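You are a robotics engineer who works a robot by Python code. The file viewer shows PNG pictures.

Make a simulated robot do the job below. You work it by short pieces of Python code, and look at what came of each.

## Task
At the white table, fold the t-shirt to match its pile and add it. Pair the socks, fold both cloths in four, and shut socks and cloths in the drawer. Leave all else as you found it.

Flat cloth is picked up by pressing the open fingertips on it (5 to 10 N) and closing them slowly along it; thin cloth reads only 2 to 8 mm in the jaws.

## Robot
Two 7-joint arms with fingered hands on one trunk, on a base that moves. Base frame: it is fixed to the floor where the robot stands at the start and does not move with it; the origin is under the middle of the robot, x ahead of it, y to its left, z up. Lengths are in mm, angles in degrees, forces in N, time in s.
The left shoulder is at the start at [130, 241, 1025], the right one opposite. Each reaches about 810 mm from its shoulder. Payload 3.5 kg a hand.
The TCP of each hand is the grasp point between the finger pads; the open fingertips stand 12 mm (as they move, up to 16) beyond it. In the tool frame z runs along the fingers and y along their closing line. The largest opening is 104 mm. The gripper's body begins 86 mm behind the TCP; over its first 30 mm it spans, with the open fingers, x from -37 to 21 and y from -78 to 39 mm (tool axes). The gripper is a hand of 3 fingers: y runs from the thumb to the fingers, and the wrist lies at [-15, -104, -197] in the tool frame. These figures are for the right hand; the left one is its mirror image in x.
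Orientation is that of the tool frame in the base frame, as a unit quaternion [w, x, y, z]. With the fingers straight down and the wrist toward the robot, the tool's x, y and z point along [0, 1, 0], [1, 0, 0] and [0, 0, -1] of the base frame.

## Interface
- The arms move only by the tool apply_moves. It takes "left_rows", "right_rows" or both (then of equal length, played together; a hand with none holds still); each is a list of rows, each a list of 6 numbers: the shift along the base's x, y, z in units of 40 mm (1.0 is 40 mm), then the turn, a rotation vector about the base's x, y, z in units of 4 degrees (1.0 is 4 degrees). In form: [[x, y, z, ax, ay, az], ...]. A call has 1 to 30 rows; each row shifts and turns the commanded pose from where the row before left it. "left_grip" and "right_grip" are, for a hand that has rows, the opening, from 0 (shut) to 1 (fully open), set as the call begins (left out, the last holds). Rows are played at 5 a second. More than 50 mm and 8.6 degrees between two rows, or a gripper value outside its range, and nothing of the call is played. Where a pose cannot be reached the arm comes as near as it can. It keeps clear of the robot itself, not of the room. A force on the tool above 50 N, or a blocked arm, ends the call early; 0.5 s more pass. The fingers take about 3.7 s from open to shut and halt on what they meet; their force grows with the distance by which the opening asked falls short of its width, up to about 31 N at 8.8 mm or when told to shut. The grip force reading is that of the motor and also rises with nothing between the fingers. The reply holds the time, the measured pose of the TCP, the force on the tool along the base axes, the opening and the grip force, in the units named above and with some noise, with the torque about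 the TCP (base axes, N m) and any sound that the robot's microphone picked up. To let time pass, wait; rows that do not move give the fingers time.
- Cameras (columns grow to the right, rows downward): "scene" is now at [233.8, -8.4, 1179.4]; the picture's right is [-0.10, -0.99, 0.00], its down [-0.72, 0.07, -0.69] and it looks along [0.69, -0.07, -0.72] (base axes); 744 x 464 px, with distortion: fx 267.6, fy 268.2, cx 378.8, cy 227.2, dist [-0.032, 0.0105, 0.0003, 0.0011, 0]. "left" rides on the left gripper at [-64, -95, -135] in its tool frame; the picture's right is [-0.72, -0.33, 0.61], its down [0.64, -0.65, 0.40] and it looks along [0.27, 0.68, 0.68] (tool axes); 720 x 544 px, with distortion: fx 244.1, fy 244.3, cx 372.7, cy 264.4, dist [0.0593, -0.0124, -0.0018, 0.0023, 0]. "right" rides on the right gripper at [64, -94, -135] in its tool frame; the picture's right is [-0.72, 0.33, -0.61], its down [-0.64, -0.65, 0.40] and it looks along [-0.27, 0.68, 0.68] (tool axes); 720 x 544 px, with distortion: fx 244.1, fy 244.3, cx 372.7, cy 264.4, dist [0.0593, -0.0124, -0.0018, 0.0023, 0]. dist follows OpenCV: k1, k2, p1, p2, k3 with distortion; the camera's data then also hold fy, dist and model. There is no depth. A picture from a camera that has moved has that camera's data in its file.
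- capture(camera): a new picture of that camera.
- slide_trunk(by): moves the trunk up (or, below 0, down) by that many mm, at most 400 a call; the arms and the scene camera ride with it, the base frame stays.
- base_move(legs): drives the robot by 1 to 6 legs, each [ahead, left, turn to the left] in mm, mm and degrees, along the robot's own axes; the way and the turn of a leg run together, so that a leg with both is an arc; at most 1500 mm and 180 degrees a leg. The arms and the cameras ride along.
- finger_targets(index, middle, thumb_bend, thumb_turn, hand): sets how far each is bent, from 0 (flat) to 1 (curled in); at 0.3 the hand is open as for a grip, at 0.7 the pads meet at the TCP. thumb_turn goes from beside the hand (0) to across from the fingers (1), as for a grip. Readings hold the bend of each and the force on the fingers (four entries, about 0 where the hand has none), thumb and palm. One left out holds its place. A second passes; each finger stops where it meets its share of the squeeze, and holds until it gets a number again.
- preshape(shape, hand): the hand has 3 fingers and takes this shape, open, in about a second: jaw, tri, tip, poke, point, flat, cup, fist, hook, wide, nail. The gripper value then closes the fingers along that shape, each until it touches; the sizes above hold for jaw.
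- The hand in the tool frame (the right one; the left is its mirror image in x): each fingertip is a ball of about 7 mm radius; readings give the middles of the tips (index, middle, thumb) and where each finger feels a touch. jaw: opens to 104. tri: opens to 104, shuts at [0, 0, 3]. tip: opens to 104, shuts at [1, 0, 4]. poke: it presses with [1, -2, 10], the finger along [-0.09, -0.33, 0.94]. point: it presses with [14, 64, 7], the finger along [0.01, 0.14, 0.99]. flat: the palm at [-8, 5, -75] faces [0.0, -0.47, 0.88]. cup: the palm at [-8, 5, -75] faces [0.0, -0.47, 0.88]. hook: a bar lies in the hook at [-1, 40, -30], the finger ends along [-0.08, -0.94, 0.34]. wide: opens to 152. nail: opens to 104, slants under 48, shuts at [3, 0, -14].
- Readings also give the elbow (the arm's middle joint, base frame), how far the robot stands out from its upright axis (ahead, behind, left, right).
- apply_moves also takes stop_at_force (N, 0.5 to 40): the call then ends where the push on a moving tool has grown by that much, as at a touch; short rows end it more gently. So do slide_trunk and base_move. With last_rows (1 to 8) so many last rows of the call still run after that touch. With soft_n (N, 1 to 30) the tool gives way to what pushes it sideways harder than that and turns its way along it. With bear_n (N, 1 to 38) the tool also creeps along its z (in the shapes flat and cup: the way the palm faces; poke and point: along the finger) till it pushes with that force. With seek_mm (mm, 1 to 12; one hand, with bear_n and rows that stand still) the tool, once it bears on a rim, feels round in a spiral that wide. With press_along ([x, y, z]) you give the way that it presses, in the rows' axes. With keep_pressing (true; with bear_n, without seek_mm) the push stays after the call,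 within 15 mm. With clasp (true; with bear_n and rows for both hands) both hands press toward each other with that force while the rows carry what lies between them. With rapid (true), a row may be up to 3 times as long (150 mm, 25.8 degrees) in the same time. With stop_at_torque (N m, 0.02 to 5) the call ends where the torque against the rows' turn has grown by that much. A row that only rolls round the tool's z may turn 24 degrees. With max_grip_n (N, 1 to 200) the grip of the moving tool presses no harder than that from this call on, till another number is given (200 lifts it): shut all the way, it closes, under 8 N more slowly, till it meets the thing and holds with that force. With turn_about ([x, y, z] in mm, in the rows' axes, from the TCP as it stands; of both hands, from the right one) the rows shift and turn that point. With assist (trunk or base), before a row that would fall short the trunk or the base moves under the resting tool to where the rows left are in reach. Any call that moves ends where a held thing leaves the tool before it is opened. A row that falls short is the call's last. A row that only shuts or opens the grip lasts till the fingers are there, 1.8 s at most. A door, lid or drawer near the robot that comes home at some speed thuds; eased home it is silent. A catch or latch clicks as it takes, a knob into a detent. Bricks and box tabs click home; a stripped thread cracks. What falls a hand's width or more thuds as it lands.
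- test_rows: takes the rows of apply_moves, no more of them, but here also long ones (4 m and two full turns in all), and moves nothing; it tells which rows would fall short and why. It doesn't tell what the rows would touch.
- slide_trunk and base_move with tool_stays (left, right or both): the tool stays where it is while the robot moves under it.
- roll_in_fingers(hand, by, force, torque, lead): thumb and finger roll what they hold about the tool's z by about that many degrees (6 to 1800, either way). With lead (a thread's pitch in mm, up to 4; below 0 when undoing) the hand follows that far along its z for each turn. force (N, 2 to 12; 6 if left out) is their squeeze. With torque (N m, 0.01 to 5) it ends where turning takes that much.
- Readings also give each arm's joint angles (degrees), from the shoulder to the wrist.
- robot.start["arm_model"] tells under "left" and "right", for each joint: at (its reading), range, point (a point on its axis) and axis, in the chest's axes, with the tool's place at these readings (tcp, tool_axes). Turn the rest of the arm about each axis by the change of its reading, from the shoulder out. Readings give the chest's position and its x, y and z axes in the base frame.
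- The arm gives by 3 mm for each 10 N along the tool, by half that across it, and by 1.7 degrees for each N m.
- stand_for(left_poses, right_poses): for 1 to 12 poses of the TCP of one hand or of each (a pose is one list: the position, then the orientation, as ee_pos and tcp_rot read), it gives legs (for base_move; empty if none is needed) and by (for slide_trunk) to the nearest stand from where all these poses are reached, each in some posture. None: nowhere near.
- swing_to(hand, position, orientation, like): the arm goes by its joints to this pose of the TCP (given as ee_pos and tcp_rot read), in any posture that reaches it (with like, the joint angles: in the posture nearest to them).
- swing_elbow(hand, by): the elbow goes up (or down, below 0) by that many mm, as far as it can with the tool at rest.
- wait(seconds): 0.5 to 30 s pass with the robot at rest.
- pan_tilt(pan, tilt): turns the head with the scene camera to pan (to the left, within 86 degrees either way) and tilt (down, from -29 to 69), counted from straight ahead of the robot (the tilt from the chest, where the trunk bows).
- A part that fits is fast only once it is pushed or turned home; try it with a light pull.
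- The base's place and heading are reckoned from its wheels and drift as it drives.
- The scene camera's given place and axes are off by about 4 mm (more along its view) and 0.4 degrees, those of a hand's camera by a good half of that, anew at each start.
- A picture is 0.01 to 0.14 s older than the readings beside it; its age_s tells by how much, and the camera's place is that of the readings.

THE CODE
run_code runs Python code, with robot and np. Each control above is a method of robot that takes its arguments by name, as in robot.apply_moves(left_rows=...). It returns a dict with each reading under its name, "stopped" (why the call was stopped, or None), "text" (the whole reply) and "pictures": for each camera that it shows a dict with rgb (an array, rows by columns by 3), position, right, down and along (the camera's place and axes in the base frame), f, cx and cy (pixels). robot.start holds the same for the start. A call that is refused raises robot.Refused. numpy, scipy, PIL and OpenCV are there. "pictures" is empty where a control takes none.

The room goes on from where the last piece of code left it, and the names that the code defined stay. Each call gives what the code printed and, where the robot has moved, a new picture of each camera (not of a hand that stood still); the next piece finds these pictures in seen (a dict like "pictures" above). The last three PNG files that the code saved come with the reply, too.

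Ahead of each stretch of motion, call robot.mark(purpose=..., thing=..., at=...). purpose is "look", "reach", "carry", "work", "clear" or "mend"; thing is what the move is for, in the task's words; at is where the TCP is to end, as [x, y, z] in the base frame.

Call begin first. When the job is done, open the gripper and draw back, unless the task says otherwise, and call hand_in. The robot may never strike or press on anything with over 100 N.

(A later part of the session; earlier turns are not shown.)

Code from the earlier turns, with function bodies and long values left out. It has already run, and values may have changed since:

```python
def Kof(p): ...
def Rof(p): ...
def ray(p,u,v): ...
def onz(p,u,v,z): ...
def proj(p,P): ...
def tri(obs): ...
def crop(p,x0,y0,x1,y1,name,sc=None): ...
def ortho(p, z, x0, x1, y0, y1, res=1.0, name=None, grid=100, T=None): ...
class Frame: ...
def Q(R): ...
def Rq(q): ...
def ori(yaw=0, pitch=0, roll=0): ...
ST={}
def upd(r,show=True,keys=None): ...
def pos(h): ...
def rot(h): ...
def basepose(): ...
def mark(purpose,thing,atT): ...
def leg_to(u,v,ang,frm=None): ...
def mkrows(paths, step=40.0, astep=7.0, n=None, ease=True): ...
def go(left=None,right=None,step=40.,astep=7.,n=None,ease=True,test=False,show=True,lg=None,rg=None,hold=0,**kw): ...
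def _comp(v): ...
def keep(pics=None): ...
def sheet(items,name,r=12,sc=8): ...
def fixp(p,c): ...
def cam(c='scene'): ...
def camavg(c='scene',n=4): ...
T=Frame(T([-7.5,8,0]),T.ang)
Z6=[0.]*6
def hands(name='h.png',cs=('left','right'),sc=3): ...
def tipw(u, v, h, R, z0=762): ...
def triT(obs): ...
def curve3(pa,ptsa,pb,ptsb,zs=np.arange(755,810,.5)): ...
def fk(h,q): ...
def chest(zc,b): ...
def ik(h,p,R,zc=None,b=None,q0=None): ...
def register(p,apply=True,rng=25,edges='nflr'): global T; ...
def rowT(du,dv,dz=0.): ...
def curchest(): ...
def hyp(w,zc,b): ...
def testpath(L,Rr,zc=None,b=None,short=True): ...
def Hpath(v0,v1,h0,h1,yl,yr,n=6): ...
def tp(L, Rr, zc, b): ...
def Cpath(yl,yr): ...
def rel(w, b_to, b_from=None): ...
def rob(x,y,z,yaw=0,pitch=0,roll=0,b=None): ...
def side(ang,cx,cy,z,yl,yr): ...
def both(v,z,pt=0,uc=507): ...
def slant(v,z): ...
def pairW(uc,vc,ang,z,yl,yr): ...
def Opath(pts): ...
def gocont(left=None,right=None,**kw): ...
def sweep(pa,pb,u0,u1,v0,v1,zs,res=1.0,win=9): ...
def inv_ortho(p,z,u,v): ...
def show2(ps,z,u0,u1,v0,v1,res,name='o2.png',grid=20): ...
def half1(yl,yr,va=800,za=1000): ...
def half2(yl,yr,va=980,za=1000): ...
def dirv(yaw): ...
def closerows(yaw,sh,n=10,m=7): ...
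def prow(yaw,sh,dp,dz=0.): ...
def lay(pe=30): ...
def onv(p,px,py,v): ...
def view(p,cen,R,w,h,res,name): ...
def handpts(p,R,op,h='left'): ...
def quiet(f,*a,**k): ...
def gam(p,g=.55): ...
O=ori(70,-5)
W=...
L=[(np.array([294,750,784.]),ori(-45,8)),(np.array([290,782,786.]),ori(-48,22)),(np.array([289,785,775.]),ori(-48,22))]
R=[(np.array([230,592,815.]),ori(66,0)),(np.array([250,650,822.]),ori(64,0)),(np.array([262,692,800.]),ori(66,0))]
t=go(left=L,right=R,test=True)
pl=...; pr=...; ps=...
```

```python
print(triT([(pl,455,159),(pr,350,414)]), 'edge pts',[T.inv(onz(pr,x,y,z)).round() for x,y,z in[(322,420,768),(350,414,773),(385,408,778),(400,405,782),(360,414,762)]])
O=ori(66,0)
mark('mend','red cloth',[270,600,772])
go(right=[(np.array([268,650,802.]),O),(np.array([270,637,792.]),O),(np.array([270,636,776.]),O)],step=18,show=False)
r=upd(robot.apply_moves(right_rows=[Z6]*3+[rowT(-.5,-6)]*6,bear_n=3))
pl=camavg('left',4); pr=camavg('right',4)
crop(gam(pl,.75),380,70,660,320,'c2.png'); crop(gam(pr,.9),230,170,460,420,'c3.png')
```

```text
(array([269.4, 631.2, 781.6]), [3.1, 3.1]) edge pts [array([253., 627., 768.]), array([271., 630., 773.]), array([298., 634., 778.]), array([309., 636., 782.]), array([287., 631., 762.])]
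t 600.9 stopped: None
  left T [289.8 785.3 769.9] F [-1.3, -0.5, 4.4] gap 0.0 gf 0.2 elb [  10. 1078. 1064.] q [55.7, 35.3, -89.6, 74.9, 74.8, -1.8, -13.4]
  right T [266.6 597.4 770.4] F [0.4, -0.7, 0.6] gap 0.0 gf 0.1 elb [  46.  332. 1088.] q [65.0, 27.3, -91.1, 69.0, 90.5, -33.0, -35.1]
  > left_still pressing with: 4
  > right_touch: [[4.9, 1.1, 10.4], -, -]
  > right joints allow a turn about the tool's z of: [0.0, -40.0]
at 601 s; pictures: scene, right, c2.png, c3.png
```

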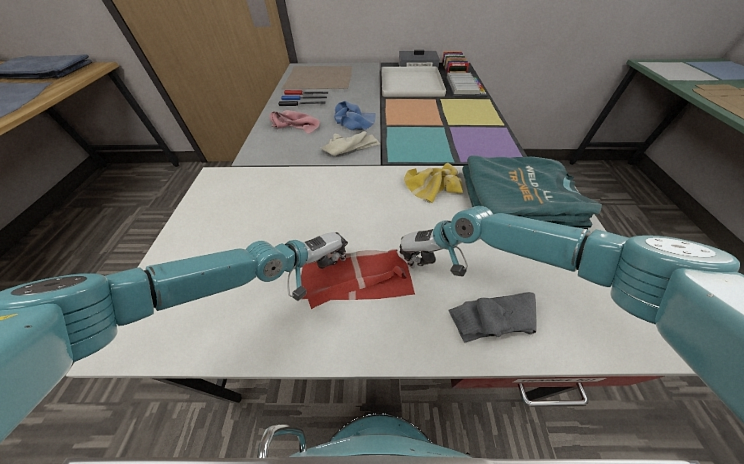

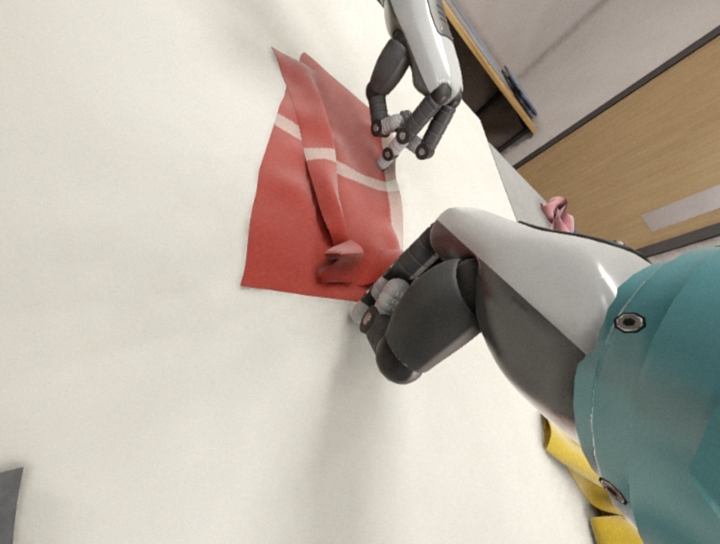

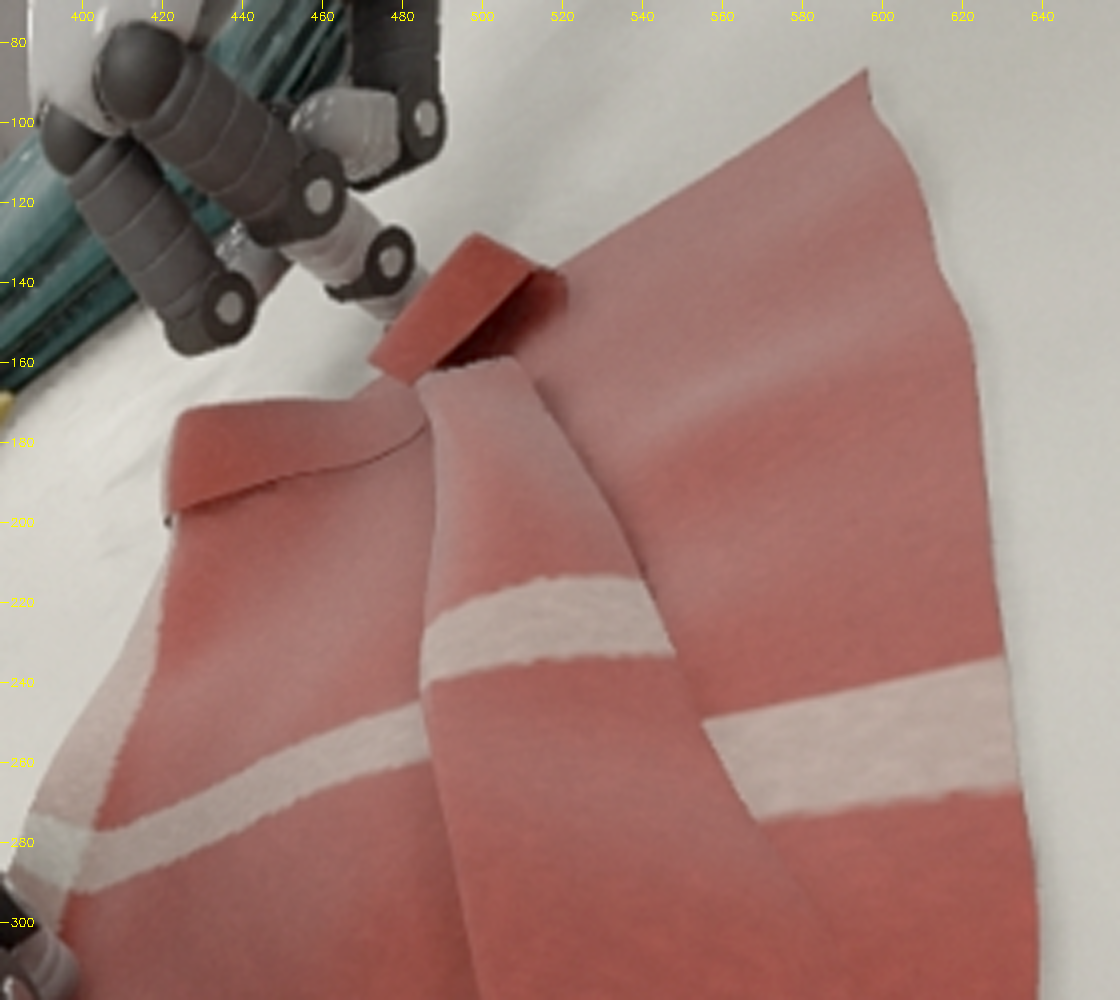

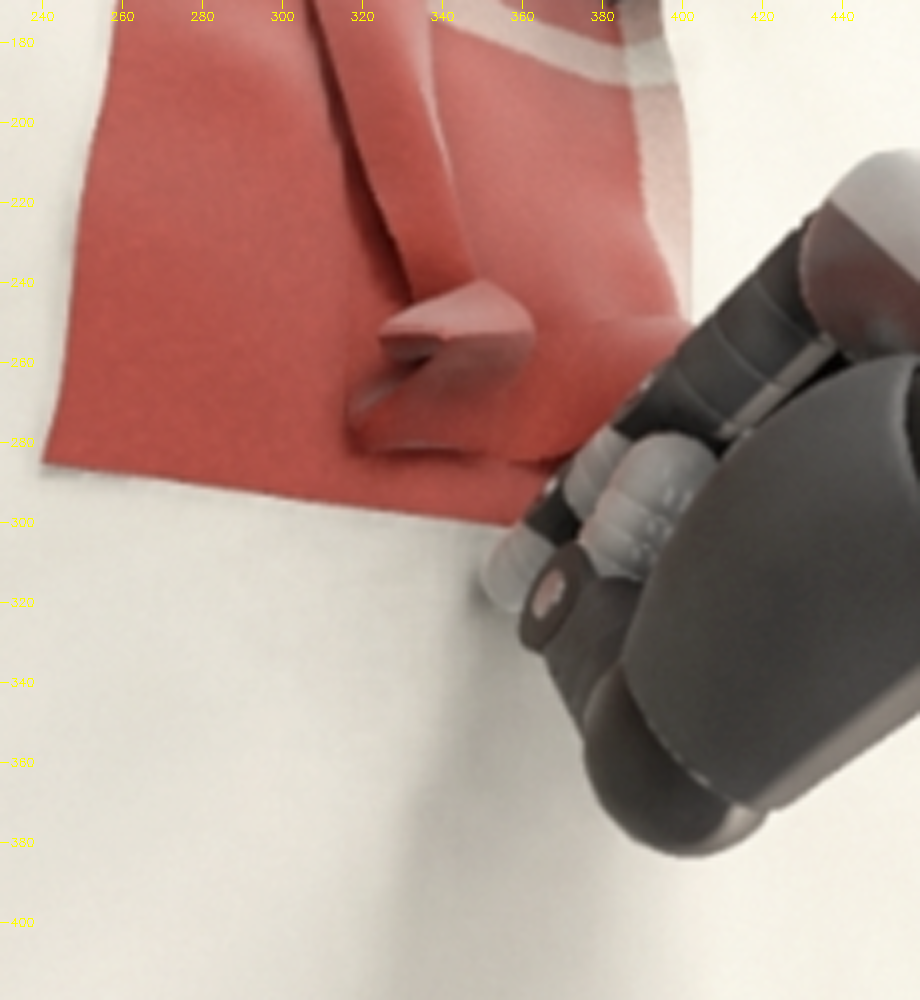

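```python
L=[(pos('left')+[0,0,25],rot('left')),(np.array([200,905,870.]),ori(-35,12))]
R=[(pos('right')+[0,-3,25],rot('right')),(np.array([175,570,870.]),ori(35,8))]
t=go(left=L,right=R,test=True)
if 'every row is in reach' in t['text']:
    mark('clear','red cloth',R[-1][0])
    go(left=L,right=R,step=30,lg=.36,rg=.36)
    print(ST['left_fingertips'],ST['right_fingertips'])
    pl=camavg('left',4); pr=camavg('right',4); ps=camavg('scene',4)
    show2([gam(ps,.75)],764,110,380,560,920,.35,'o.png',grid=50); show2([gam(pl,.75)],764,110,330,700,920,.3,'o2.png',grid=20)
```

```text
TEST 7 every row is in reach
left fingertips at the last pose, as now bent (base frame): [[556.0, 427.0, 865.0], [548.0, 441.0, 912.0], [544.0, 426.0, 906.0]]
right fingertips at the last pose, as now bent (base frame): [[632.0, 101.0, 867.0], [635.0, 87.0, 916.0], [624.0, 98.0, 910.0]]
t 603.0 stopped: None
  left T [200.1 905.8 867.5] F [-0.1, -0.2, -0.9] gap 0.0 gf 0.1 elb [-110. 1186. 1096.] q [29.7, 62.8, -51.4, 117.5, 39.0, -34.6, 22.3]
  right T [176.1 570.3 870.2] F [0.4, -0.4, 0.1] gap 0.0 gf 0.1 elb [ -36.  230. 1094.] q [53.8, 50.8, -80.4, 122.7, 22.4, -50.3, 49.6]
  > left joints allow a turn about the tool's z of: [210.0, -120.0]
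  > right joints allow a turn about the tool's z of: [80.0, -40.0]
[[-2.3, 1.3, 2.6], [9.1, -4.2, -46.8], [-5.4, -3.9, -41.5]] [[1.4, 0.9, 2.7], [-9.4, -4.2, -47.4], [5.3, -2.9, -40.4]]
at 603 s; pictures: scene, right, left, o.png, o2.png
```

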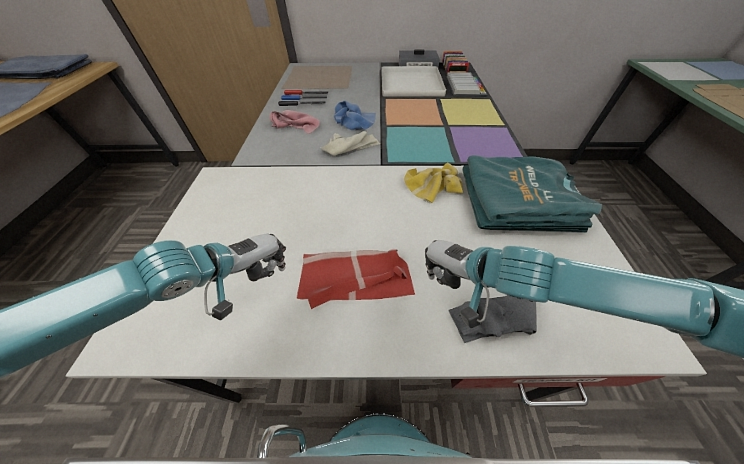

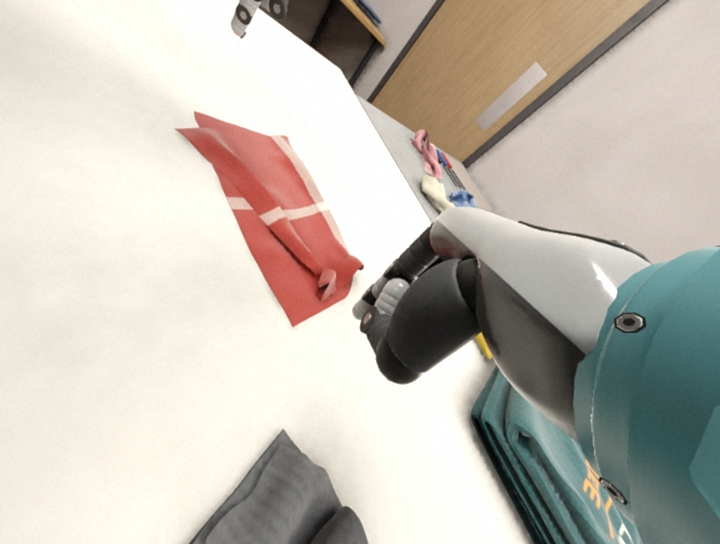

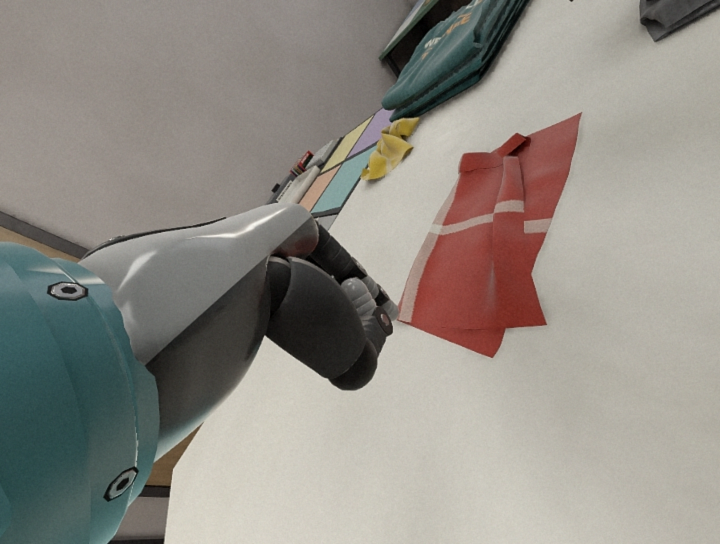

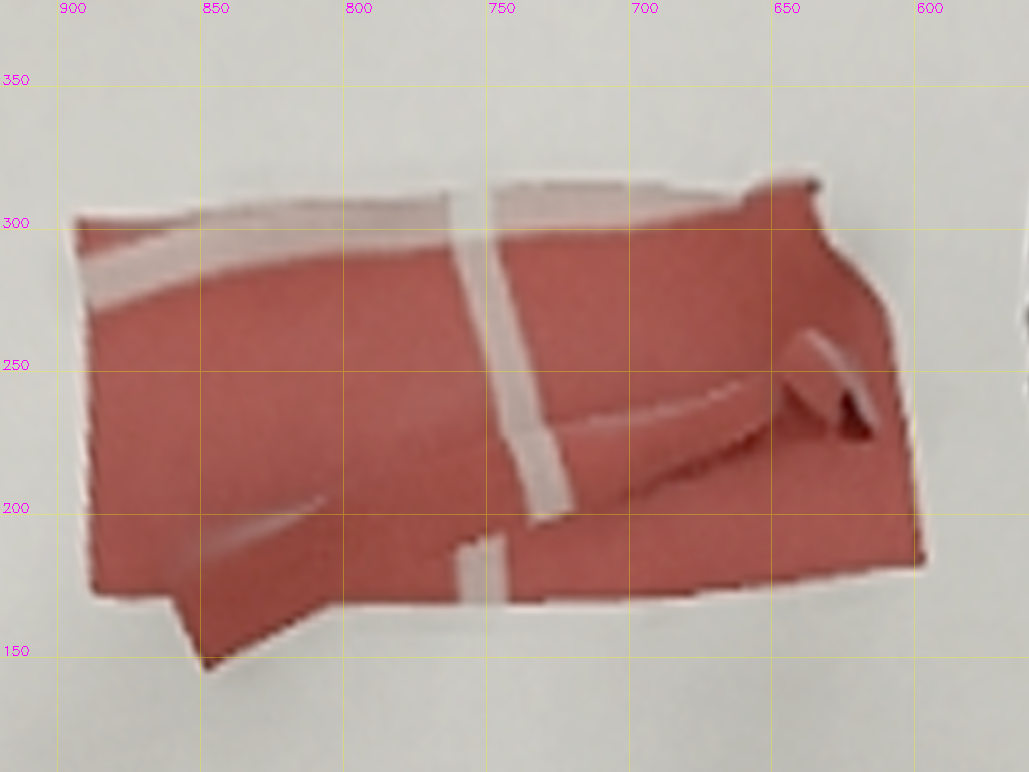

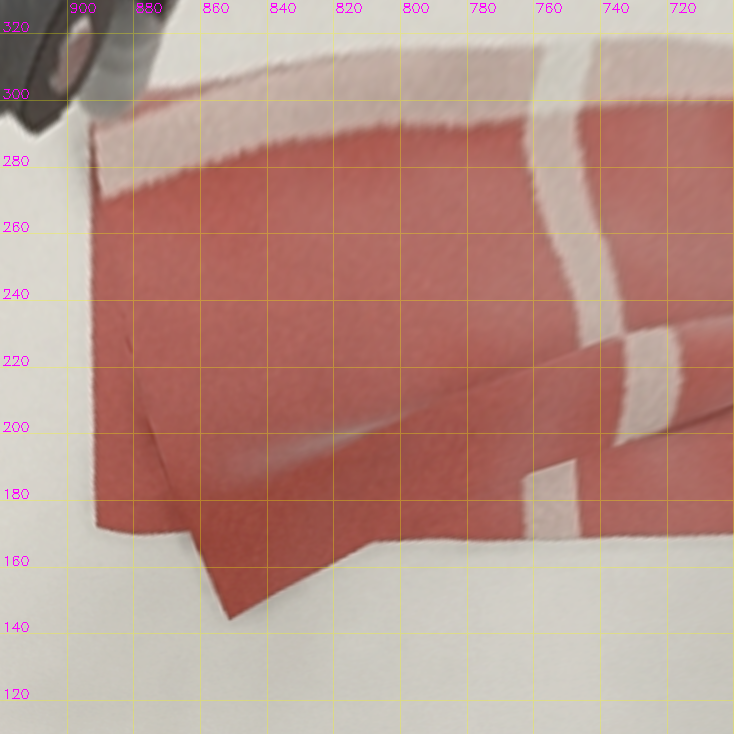

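```python
print('apex',triT([(pl,517,133),(pr,326,287)]),triT([(pl,496,150),(pr,335,272)]))
upd(robot.preshape(shape='jaw',hand='right'),False)
O=ori(0,8)
W=[(np.array([222,622,825.]),ori(8,8)),(np.array([231,631,800.]),O)]
mark('mend','red cloth',[232,631,782])
go(right=W,step=22,rg=.33,hold=5)
print(ST['right_fingertips'])
pr=camavg('right',3); crop(gam(pr,.9),270,230,440,420,'c3.png')
print(proj(pr,T([[232,631,785],[232,631,775]])))
```

```text
apex (array([234.1, 623. , 780.8]), [1.2, 1.2]) (array([256.4, 639.3, 779.4]), [0.7, 0.7])
t 606.5 stopped: None
  left T [199.9 905.3 867.6] F [-0.2, -0.5, -0.9] gap 0.0 gf 0.0 elb [-110. 1186. 1096.] q [29.8, 62.7, -51.4, 117.6, 39.1, -34.7, 22.3]
  right T [230.1 630.9 799.5] F [-0.1, 0.3, -0.1] gap 34.9 gf 0.1 elb [ -10.  360. 1009.] q [44.1, 21.7, -76.0, 98.4, -1.7, -75.6, 77.4]
  > left_mean force: [-0.28, -0.54, -1.04]
  > right_mean force: [-0.36, 0.0, 0.19]
  > right joints allow a turn about the tool's z of: [140.0, -70.0]
[[6.4, 23.8, 4.2], [-11.6, 24.1, 3.7], [0.0, -24.5, 3.3]]
[[351.98408046 316.28803782]
 [344.27438004 321.02710399]]
at 607 s; pictures: scene, right, c3.png
```

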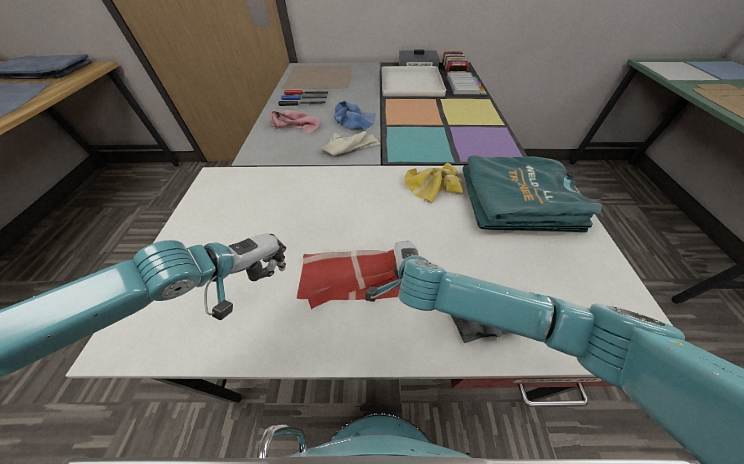

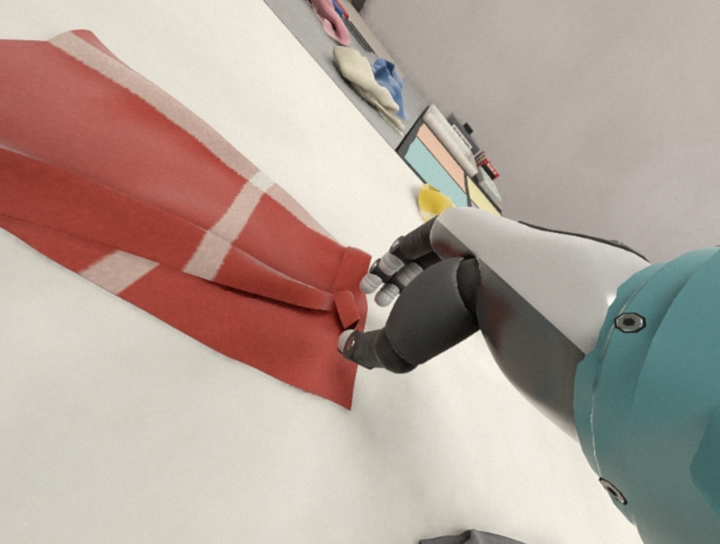

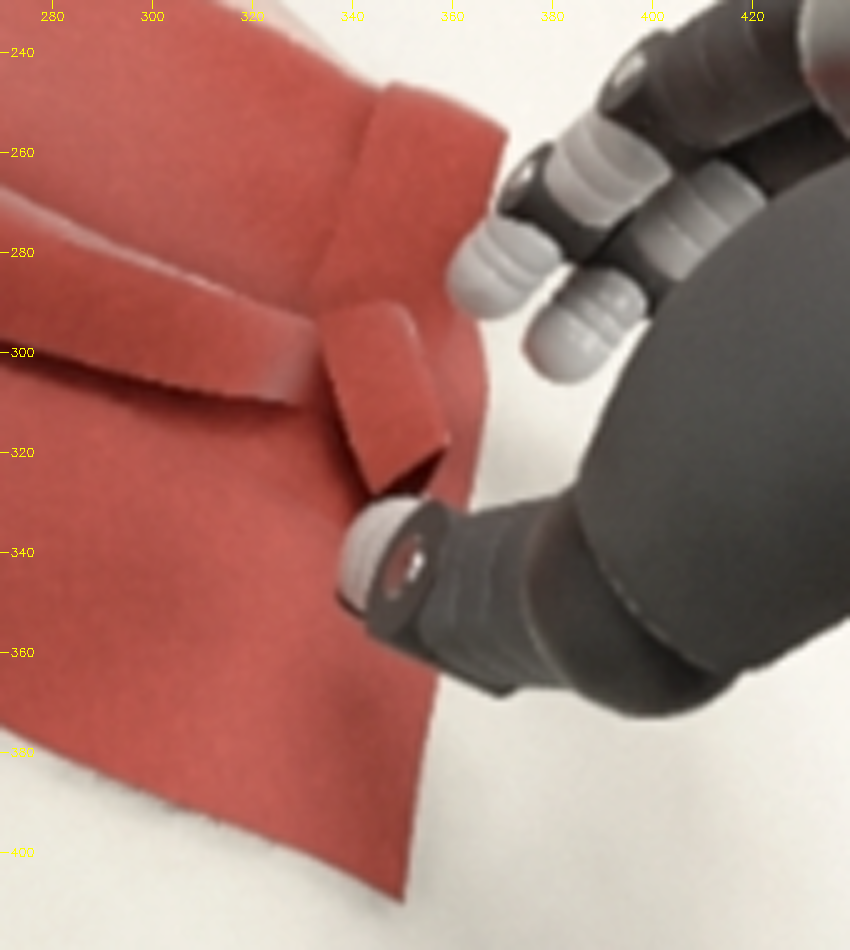

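```python
mark('mend','red cloth',[241,636,779])
go(right=[(np.array([241,636,792.]),O),(np.array([241,636,779.]),O)],step=10,show=False)
r=upd(robot.apply_moves(right_rows=[Z6]*8,right_grip=0,max_grip_n=8),False); print(ST['right_fingertips'],ST['right_grasp_force'])
mark('mend','red cloth',[420,620,800])
r=go(right=[(np.array([262,634,830.]),ori(0,10)),(np.array([315,630,872.]),ori(0,14))],step=20,hold=1)
print(ST['right_fingertips'])
pl=camavg('left',3); crop(gam(pl,.75),370,50,640,380,'c2.png')
```

```text
[[6.7, 0.9, 2.8], [-10.6, 2.8, 4.2], [0.2, -12.1, 4.0]] 8.1
t 612.2 stopped: None
  left T [199.9 905.2 867.6] F [-0.4, -0.4, -0.8] gap 0.0 gf 0.1 elb [-110. 1186. 1096.] q [29.8, 62.7, -51.4, 117.6, 39.1, -34.7, 22.3]
  right T [315.1 630.  871.9] F [-1.2, 0.0, -0.4] gap 0.0 gf 7.5 elb [  29.  371. 1043.] q [54.0, 19.4, -71.8, 92.4, 3.3, -72.8, 71.7]
  > right joints allow a turn about the tool's z of: [100.0, -60.0]
[[7.1, 0.2, 3.2], [-10.4, 3.6, 5.0], [0.2, -12.1, 4.0]]
at 612 s; pictures: scene, right, c2.png
```

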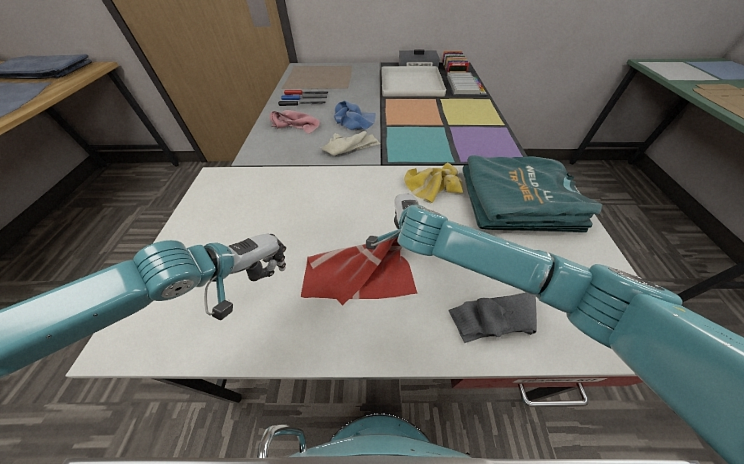

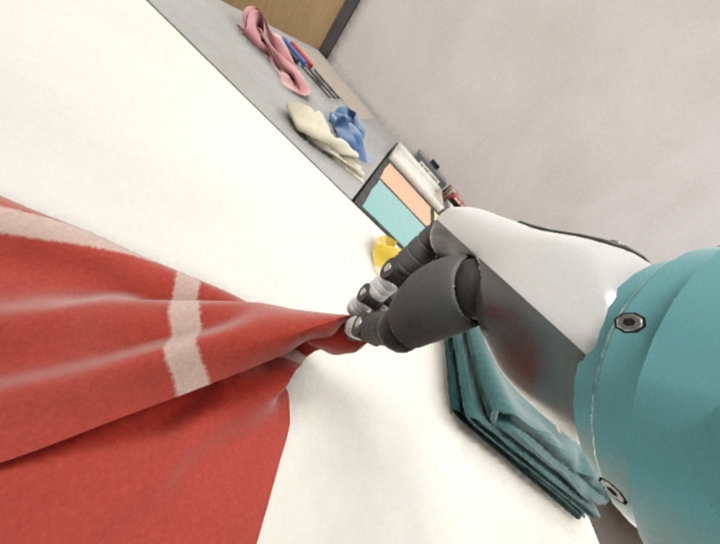

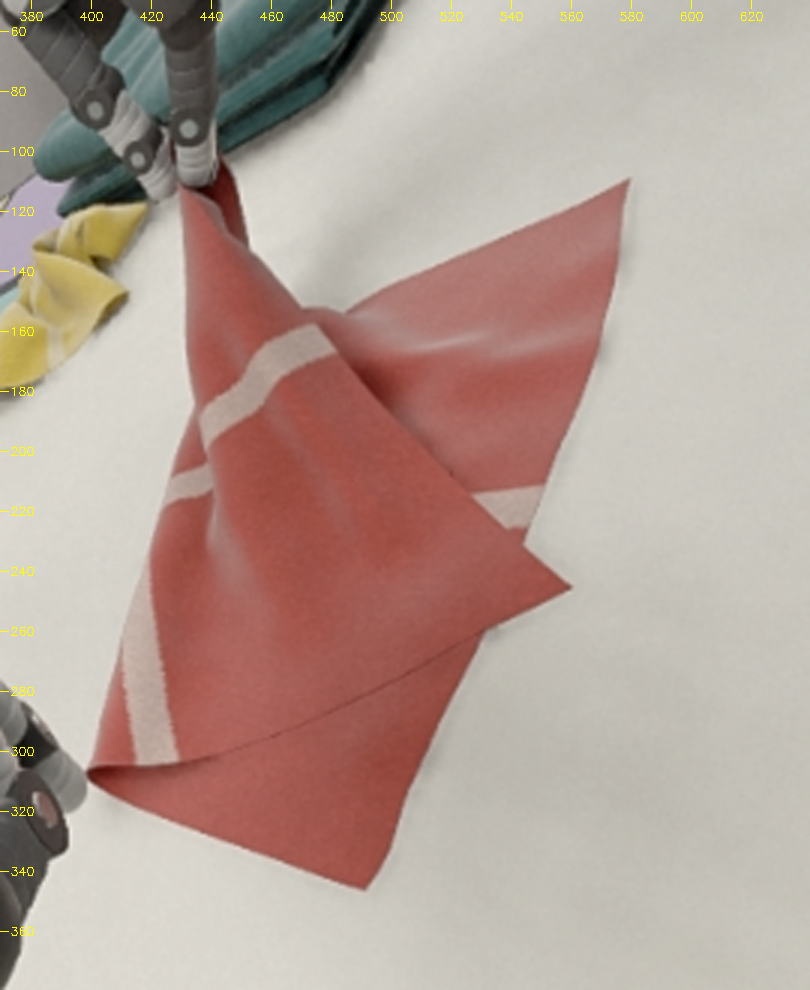

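```python
mark('mend','red cloth',[405,632,795])
go(right=[(np.array([365,630,850.]),ori(0,16)),(np.array([405,632,795.]),ori(0,18))],step=20,show=False)
upd(robot.preshape(shape='jaw',hand='left'),False)
mark('clear','red cloth',[400,630,850])
r=gocont(right=[(pos('right')+[0,0,3],rot('right'))],n=2,hold=3,rg=.3,show=False)
mark('reach','red cloth',[200,615,830])
gocont(right=[(np.array([395,628,845.]),ori(2,16)),(np.array([290,600,865.]),ori(10,10)),(np.array([195,590,850.]),ori(20,5))],left=[(np.array([200,900,865.]),ori(-30,10)),(np.array([198,892,858.]),ori(-24,8)),(np.array([195,885,850.]),ori(-20,5))],step=36,lg=.3,rg=.3)
pl=camavg('left',4); pr=camavg('right',4); ps=camavg('scene',4)
show2([gam(ps,.75)],763,110,480,560,920,.4,'o.png',grid=50)
```

```text
t 618.8 stopped: None
  left T [194.7 885.3 849.8] F [-0.6, 0.4, -0.5] gap 29.5 gf 0.1 elb [-101. 1150. 1048.] q [26.7, 51.6, -47.8, 120.3, 23.2, -57.1, 40.2]
  right T [194.9 589.9 849.8] F [0.0, -0.4, 0.1] gap 30.2 gf 0.1 elb [ -17.  274. 1059.] q [50.5, 39.9, -77.4, 117.0, 15.6, -65.6, 61.6]
  > left joints allow a turn about the tool's z of: [220.0, -100.0]
  > right joints allow a turn about the tool's z of: [80.0, -50.0]
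at 619 s; pictures: scene, right, left, o.png
```

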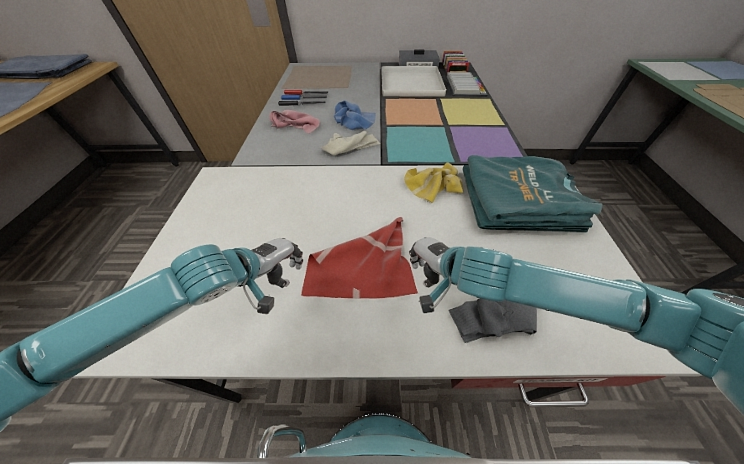

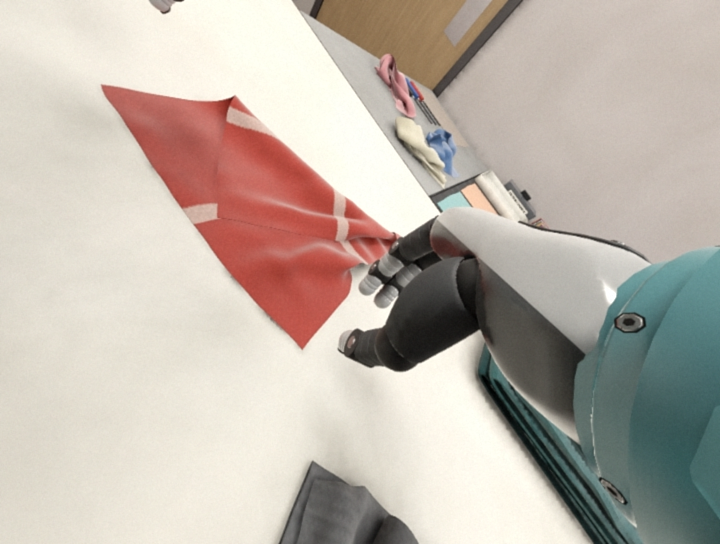

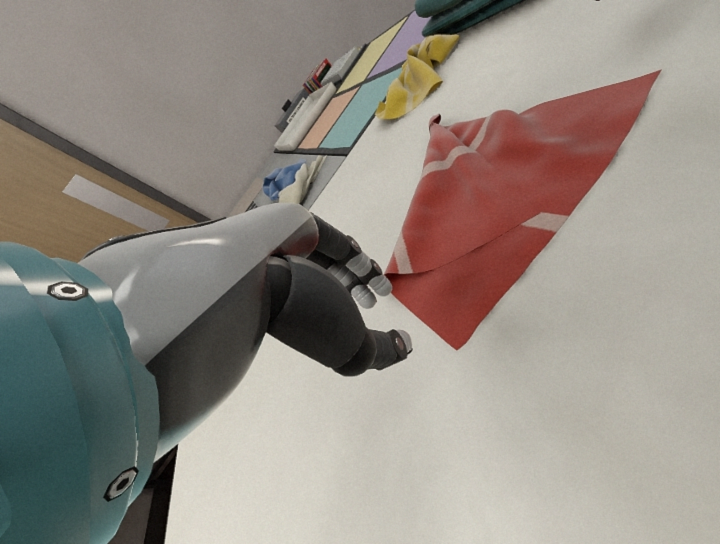

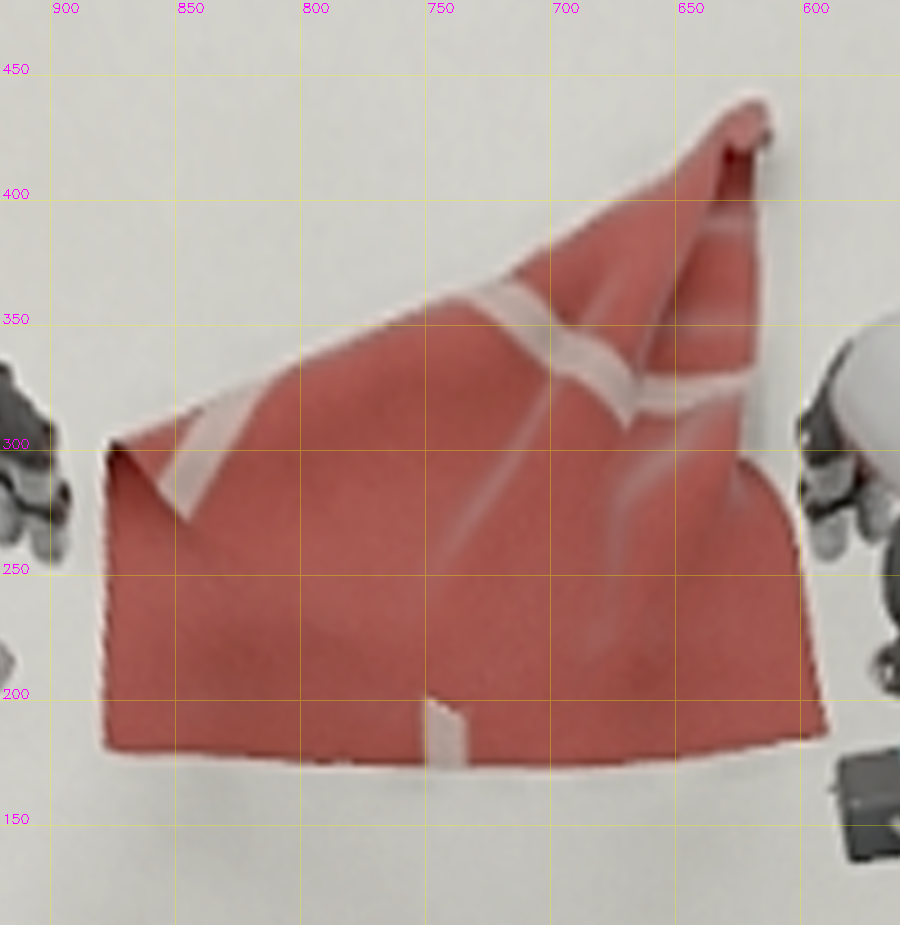

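```python
C_=T.inv(onz(pl,457,350,762)); D_=T.inv(onz(pr,303,349,762)); print(C_.round(1),D_.round(1),'other cam',T.inv(onz(pr,102,85,762)).round(1),T.inv(onz(pl,661,69,762)).round(1))
show2([gam(pl,.75)],762,160,270,800,900,.2,'o.png',grid=10); show2([gam(pr,.9)],762,160,270,570,670,.2,'o2.png',grid=10)
b=basepose()
for y in (0,8):
    Lp=[(np.array(p,float),ori(-y,pt)) for p,pt in [((211,861,779),0),((215,861,920),15),((190,861,1050),33),((290,861,960),30),((385,861,880),25),((290,861,840),12),((225,861,778),0)]]
    Rp=[(np.array(p,float),ori(y,pt)) for p,pt in [((215,610,779),0),((215,610,920),15),((190,610,1050),33),((290,610,960),30),((385,610,880),25),((290,610,840),12),((225,610,778),0)]]
    go(left=Lp,right=Rp,test=True)
```

```text
[180. 880. 762.] [189.5 588.2 762. ] other cam [185.6 876.7 762. ] [186.5 587.6 762. ]
TEST 26 left hand would fall short: row 11, 12 (row 11: joint 4 at its end (1 is at the shoulder); short by 20.0 mm and 2.0 degrees; another posture of the arm reaches the last pose; with assist the robot looks for a place from which the rows are in reach)
left fingertips at the last pose, as now bent (base frame): [[618.0, 394.0, 773.0], [614.0, 411.0, 773.0], [573.0, 386.0, 774.0]]
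right fingertips at the last pose, as now bent (base frame): [[689.0, 166.0, 774.0], [695.0, 150.0, 774.0], [647.0, 147.0, 775.0]]
TEST 25 left hand would fall short: row 10, 11 (row 10: joint 4 at its end (1 is at the shoulder); short by 25.0 mm and 3.0 degrees; another posture of the arm reaches the last pose; with assist the robot looks for a place from which the rows are in reach)
left fingertips at the last pose, as now bent (base frame): [[618.0, 391.0, 774.0], [616.0, 407.0, 774.0], [573.0, 389.0, 775.0]]
right fingertips at the last pose, as now bent (base frame): [[687.0, 169.0, 775.0], [695.0, 154.0, 775.0], [648.0, 143.0, 776.0]]
at 619 s; pictures: scene, o.png, o2.png
```

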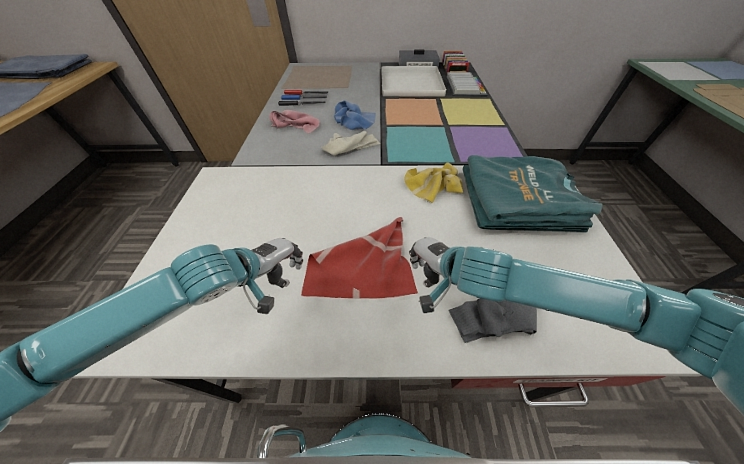

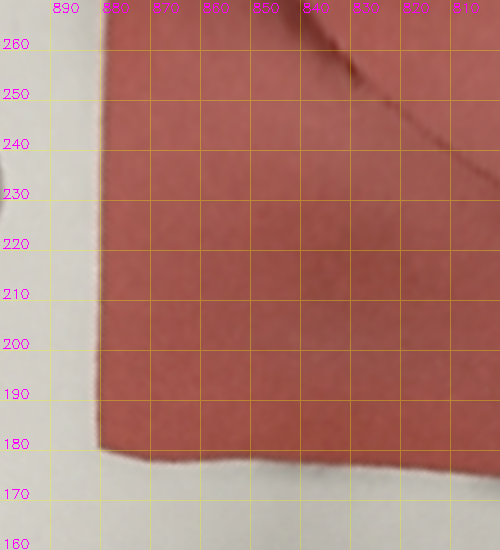

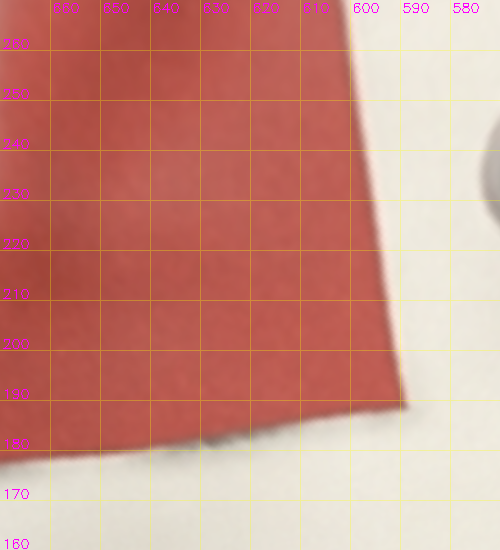

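```python
print(dirv(0),dirv(90))
OL=ori(0,0); OR=ori(8,0)
L=[(np.array([206,866,812.]),ori(-4,0)),(np.array([208.7,862,795.]),OL),(np.array([208.7,862,777.]),OL)]
R=[(np.array([213,606,812.]),ori(10,0)),(np.array([216.5,610,795.]),OR),(np.array([216.5,610,777.]),OR)]
mark('reach','red cloth',L[-1][0])
go(left=L,right=R,step=22,show=False)
r=upd(robot.apply_moves(left_rows=[Z6]*3,right_rows=[Z6]*3,bear_n=6),False)
r=upd(robot.apply_moves(left_rows=closerows(0,13,9,6),right_rows=closerows(8,13,9,6),left_grip=0,right_grip=0,bear_n=6,max_grip_n=14))
print(ST['left_fingertips'],ST['right_fingertips'])
hands()
```

```text
[1. 0.] [6.123234e-17 1.000000e+00]
t 623.8 stopped: None
  left T [221.9 861.7 772.9] F [-0.4, 0.4, 5.8] gap 0.0 gf 14.6 elb [ -82. 1072.  989.] q [26.1, 32.7, -48.9, 102.3, 7.5, -66.8, 53.5]
  right T [228.9 612.5 773. ] F [-1.7, 0.2, 6.4] gap 0.0 gf 13.8 elb [  -2.  340. 1024.] q [47.7, 25.8, -77.6, 94.3, 12.2, -65.1, 67.7]
  > left_mean force: [-1.66, -0.17, 6.69]
  > left_touch: [-, -, [-2.2, -13.9, 13.0]]
  > right_mean force: [-1.6, -0.08, 6.32]
  > right_touch: [-, -, [2.0, -13.2, 11.6]]
  > left joints allow a turn about the tool's z of: [160.0, -160.0]
  > right joints allow a turn about the tool's z of: [110.0, -50.0]
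[[-7.2, 0.9, 4.3], [8.9, 0.7, 3.8], [1.4, -9.4, 4.5]] [[10.2, -2.2, 2.4], [-9.9, 1.1, 4.1], [-1.2, -9.4, 3.8]]
at 624 s; pictures: scene, right, left, h.png
```

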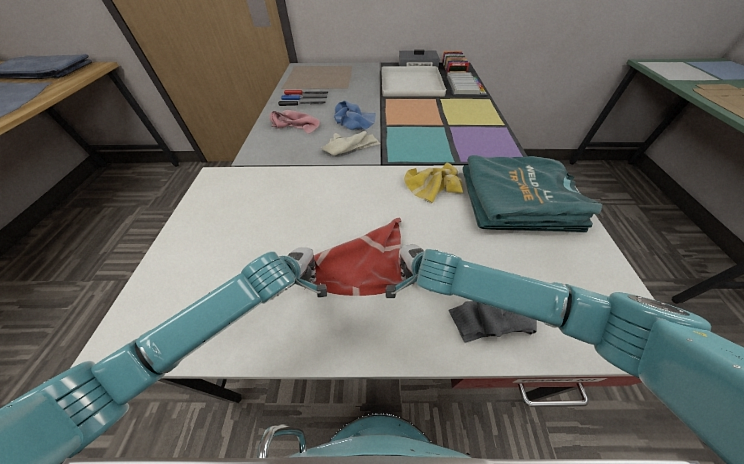

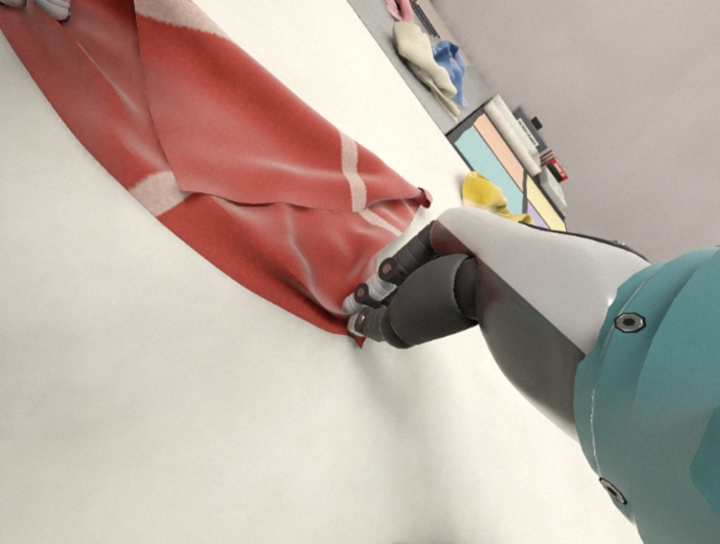

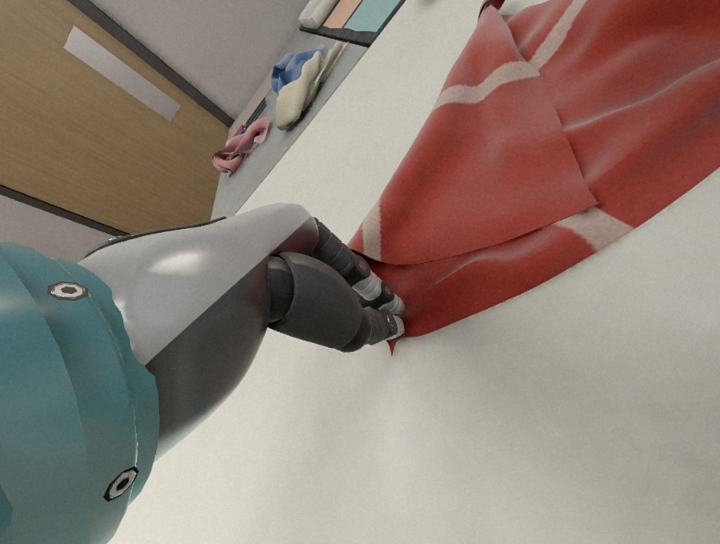

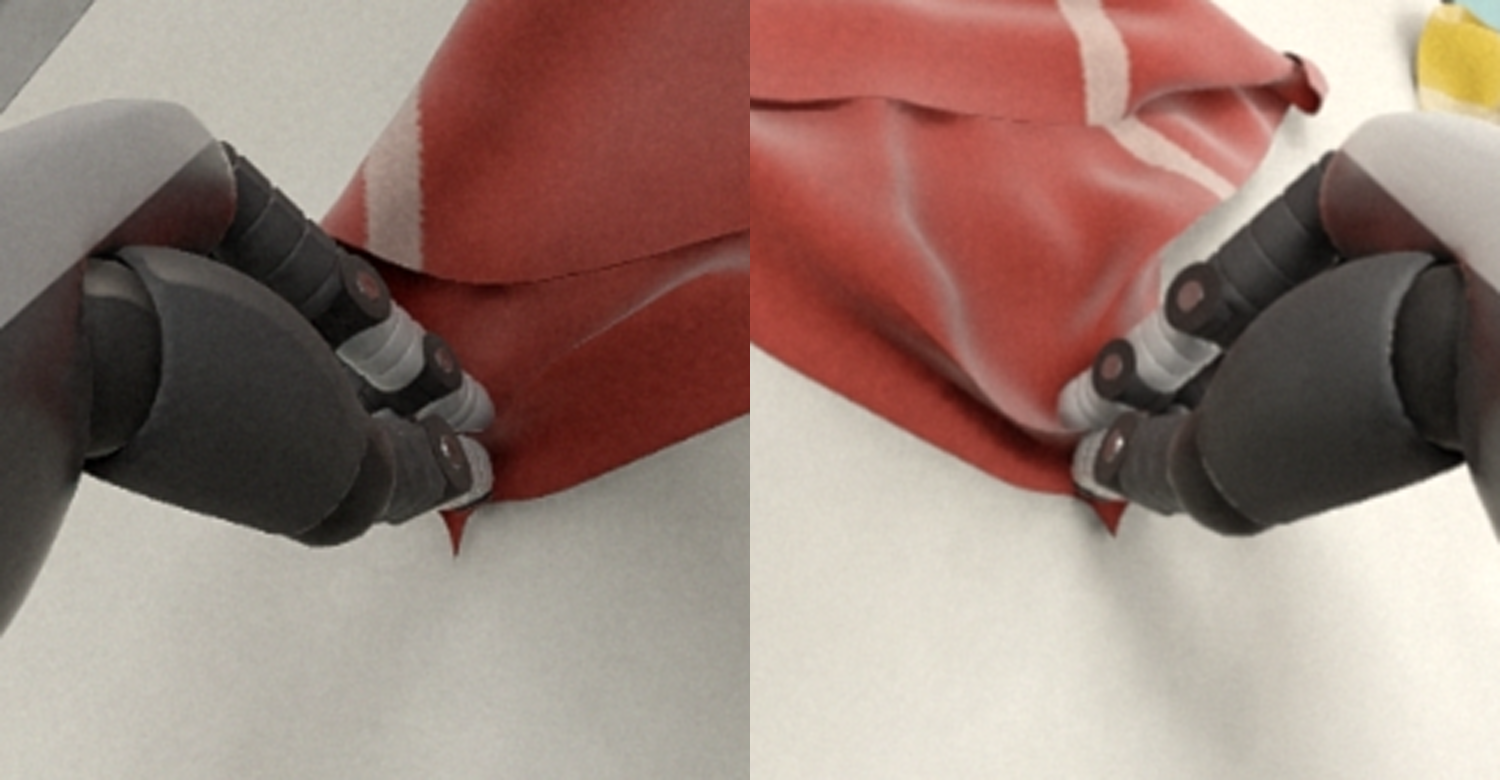

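```python
L=[(np.array([232,862,860.]),ori(-3,8)),(np.array([255,861,980.]),ori(-8,24)),(np.array([245,861,1065.]),ori(-10,35))]
R=[(np.array([237,612,860.]),ori(8,8)),(np.array([257,612,980.]),ori(9,24)),(np.array([245,612,1065.]),ori(10,35))]
t=go(left=L,right=R,test=True)
if 'every row is in reach' in t['text']:
    mark('work','red cloth',R[-1][0])
    go(left=L,right=R,step=28,hold=3)
    ps=camavg('scene',3); crop(ps,240,130,500,340,'c1.png')
```

```text
TEST 9 every row is in reach
left fingertips at the last pose, as now bent (base frame): [[618.0, 392.0, 1060.0], [616.0, 409.0, 1060.0], [608.0, 399.0, 1053.0]]
right fingertips at the last pose, as now bent (base frame): [[689.0, 168.0, 1060.0], [698.0, 153.0, 1060.0], [686.0, 157.0, 1055.0]]
t 628.0 stopped: None
  left T [ 244.5  861.1 1062.6] F [-0.2, 0.8, -1.2] gap 0.0 gf 14.3 elb [ -70. 1134. 1048.] q [33.2, 46.6, -36.7, 140.1, 4.7, -71.7, 52.5]
  right T [ 245.3  610.9 1062.4] F [-1.4, -0.2, 0.0] gap 0.0 gf 14.0 elb [  22.  297. 1085.] q [59.4, 34.7, -68.6, 133.8, -2.7, -86.4, 68.6]
  > left_mean force: [-0.28, 0.95, -0.85]
  > right_mean force: [-1.66, -0.31, 0.0]
  > left joints allow a turn about the tool's z of: [300.0, -80.0]
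  > right joints allow a turn about the tool's z of: [70.0, -310.0]
at 628 s; pictures: scene, right, left, c1.png
```

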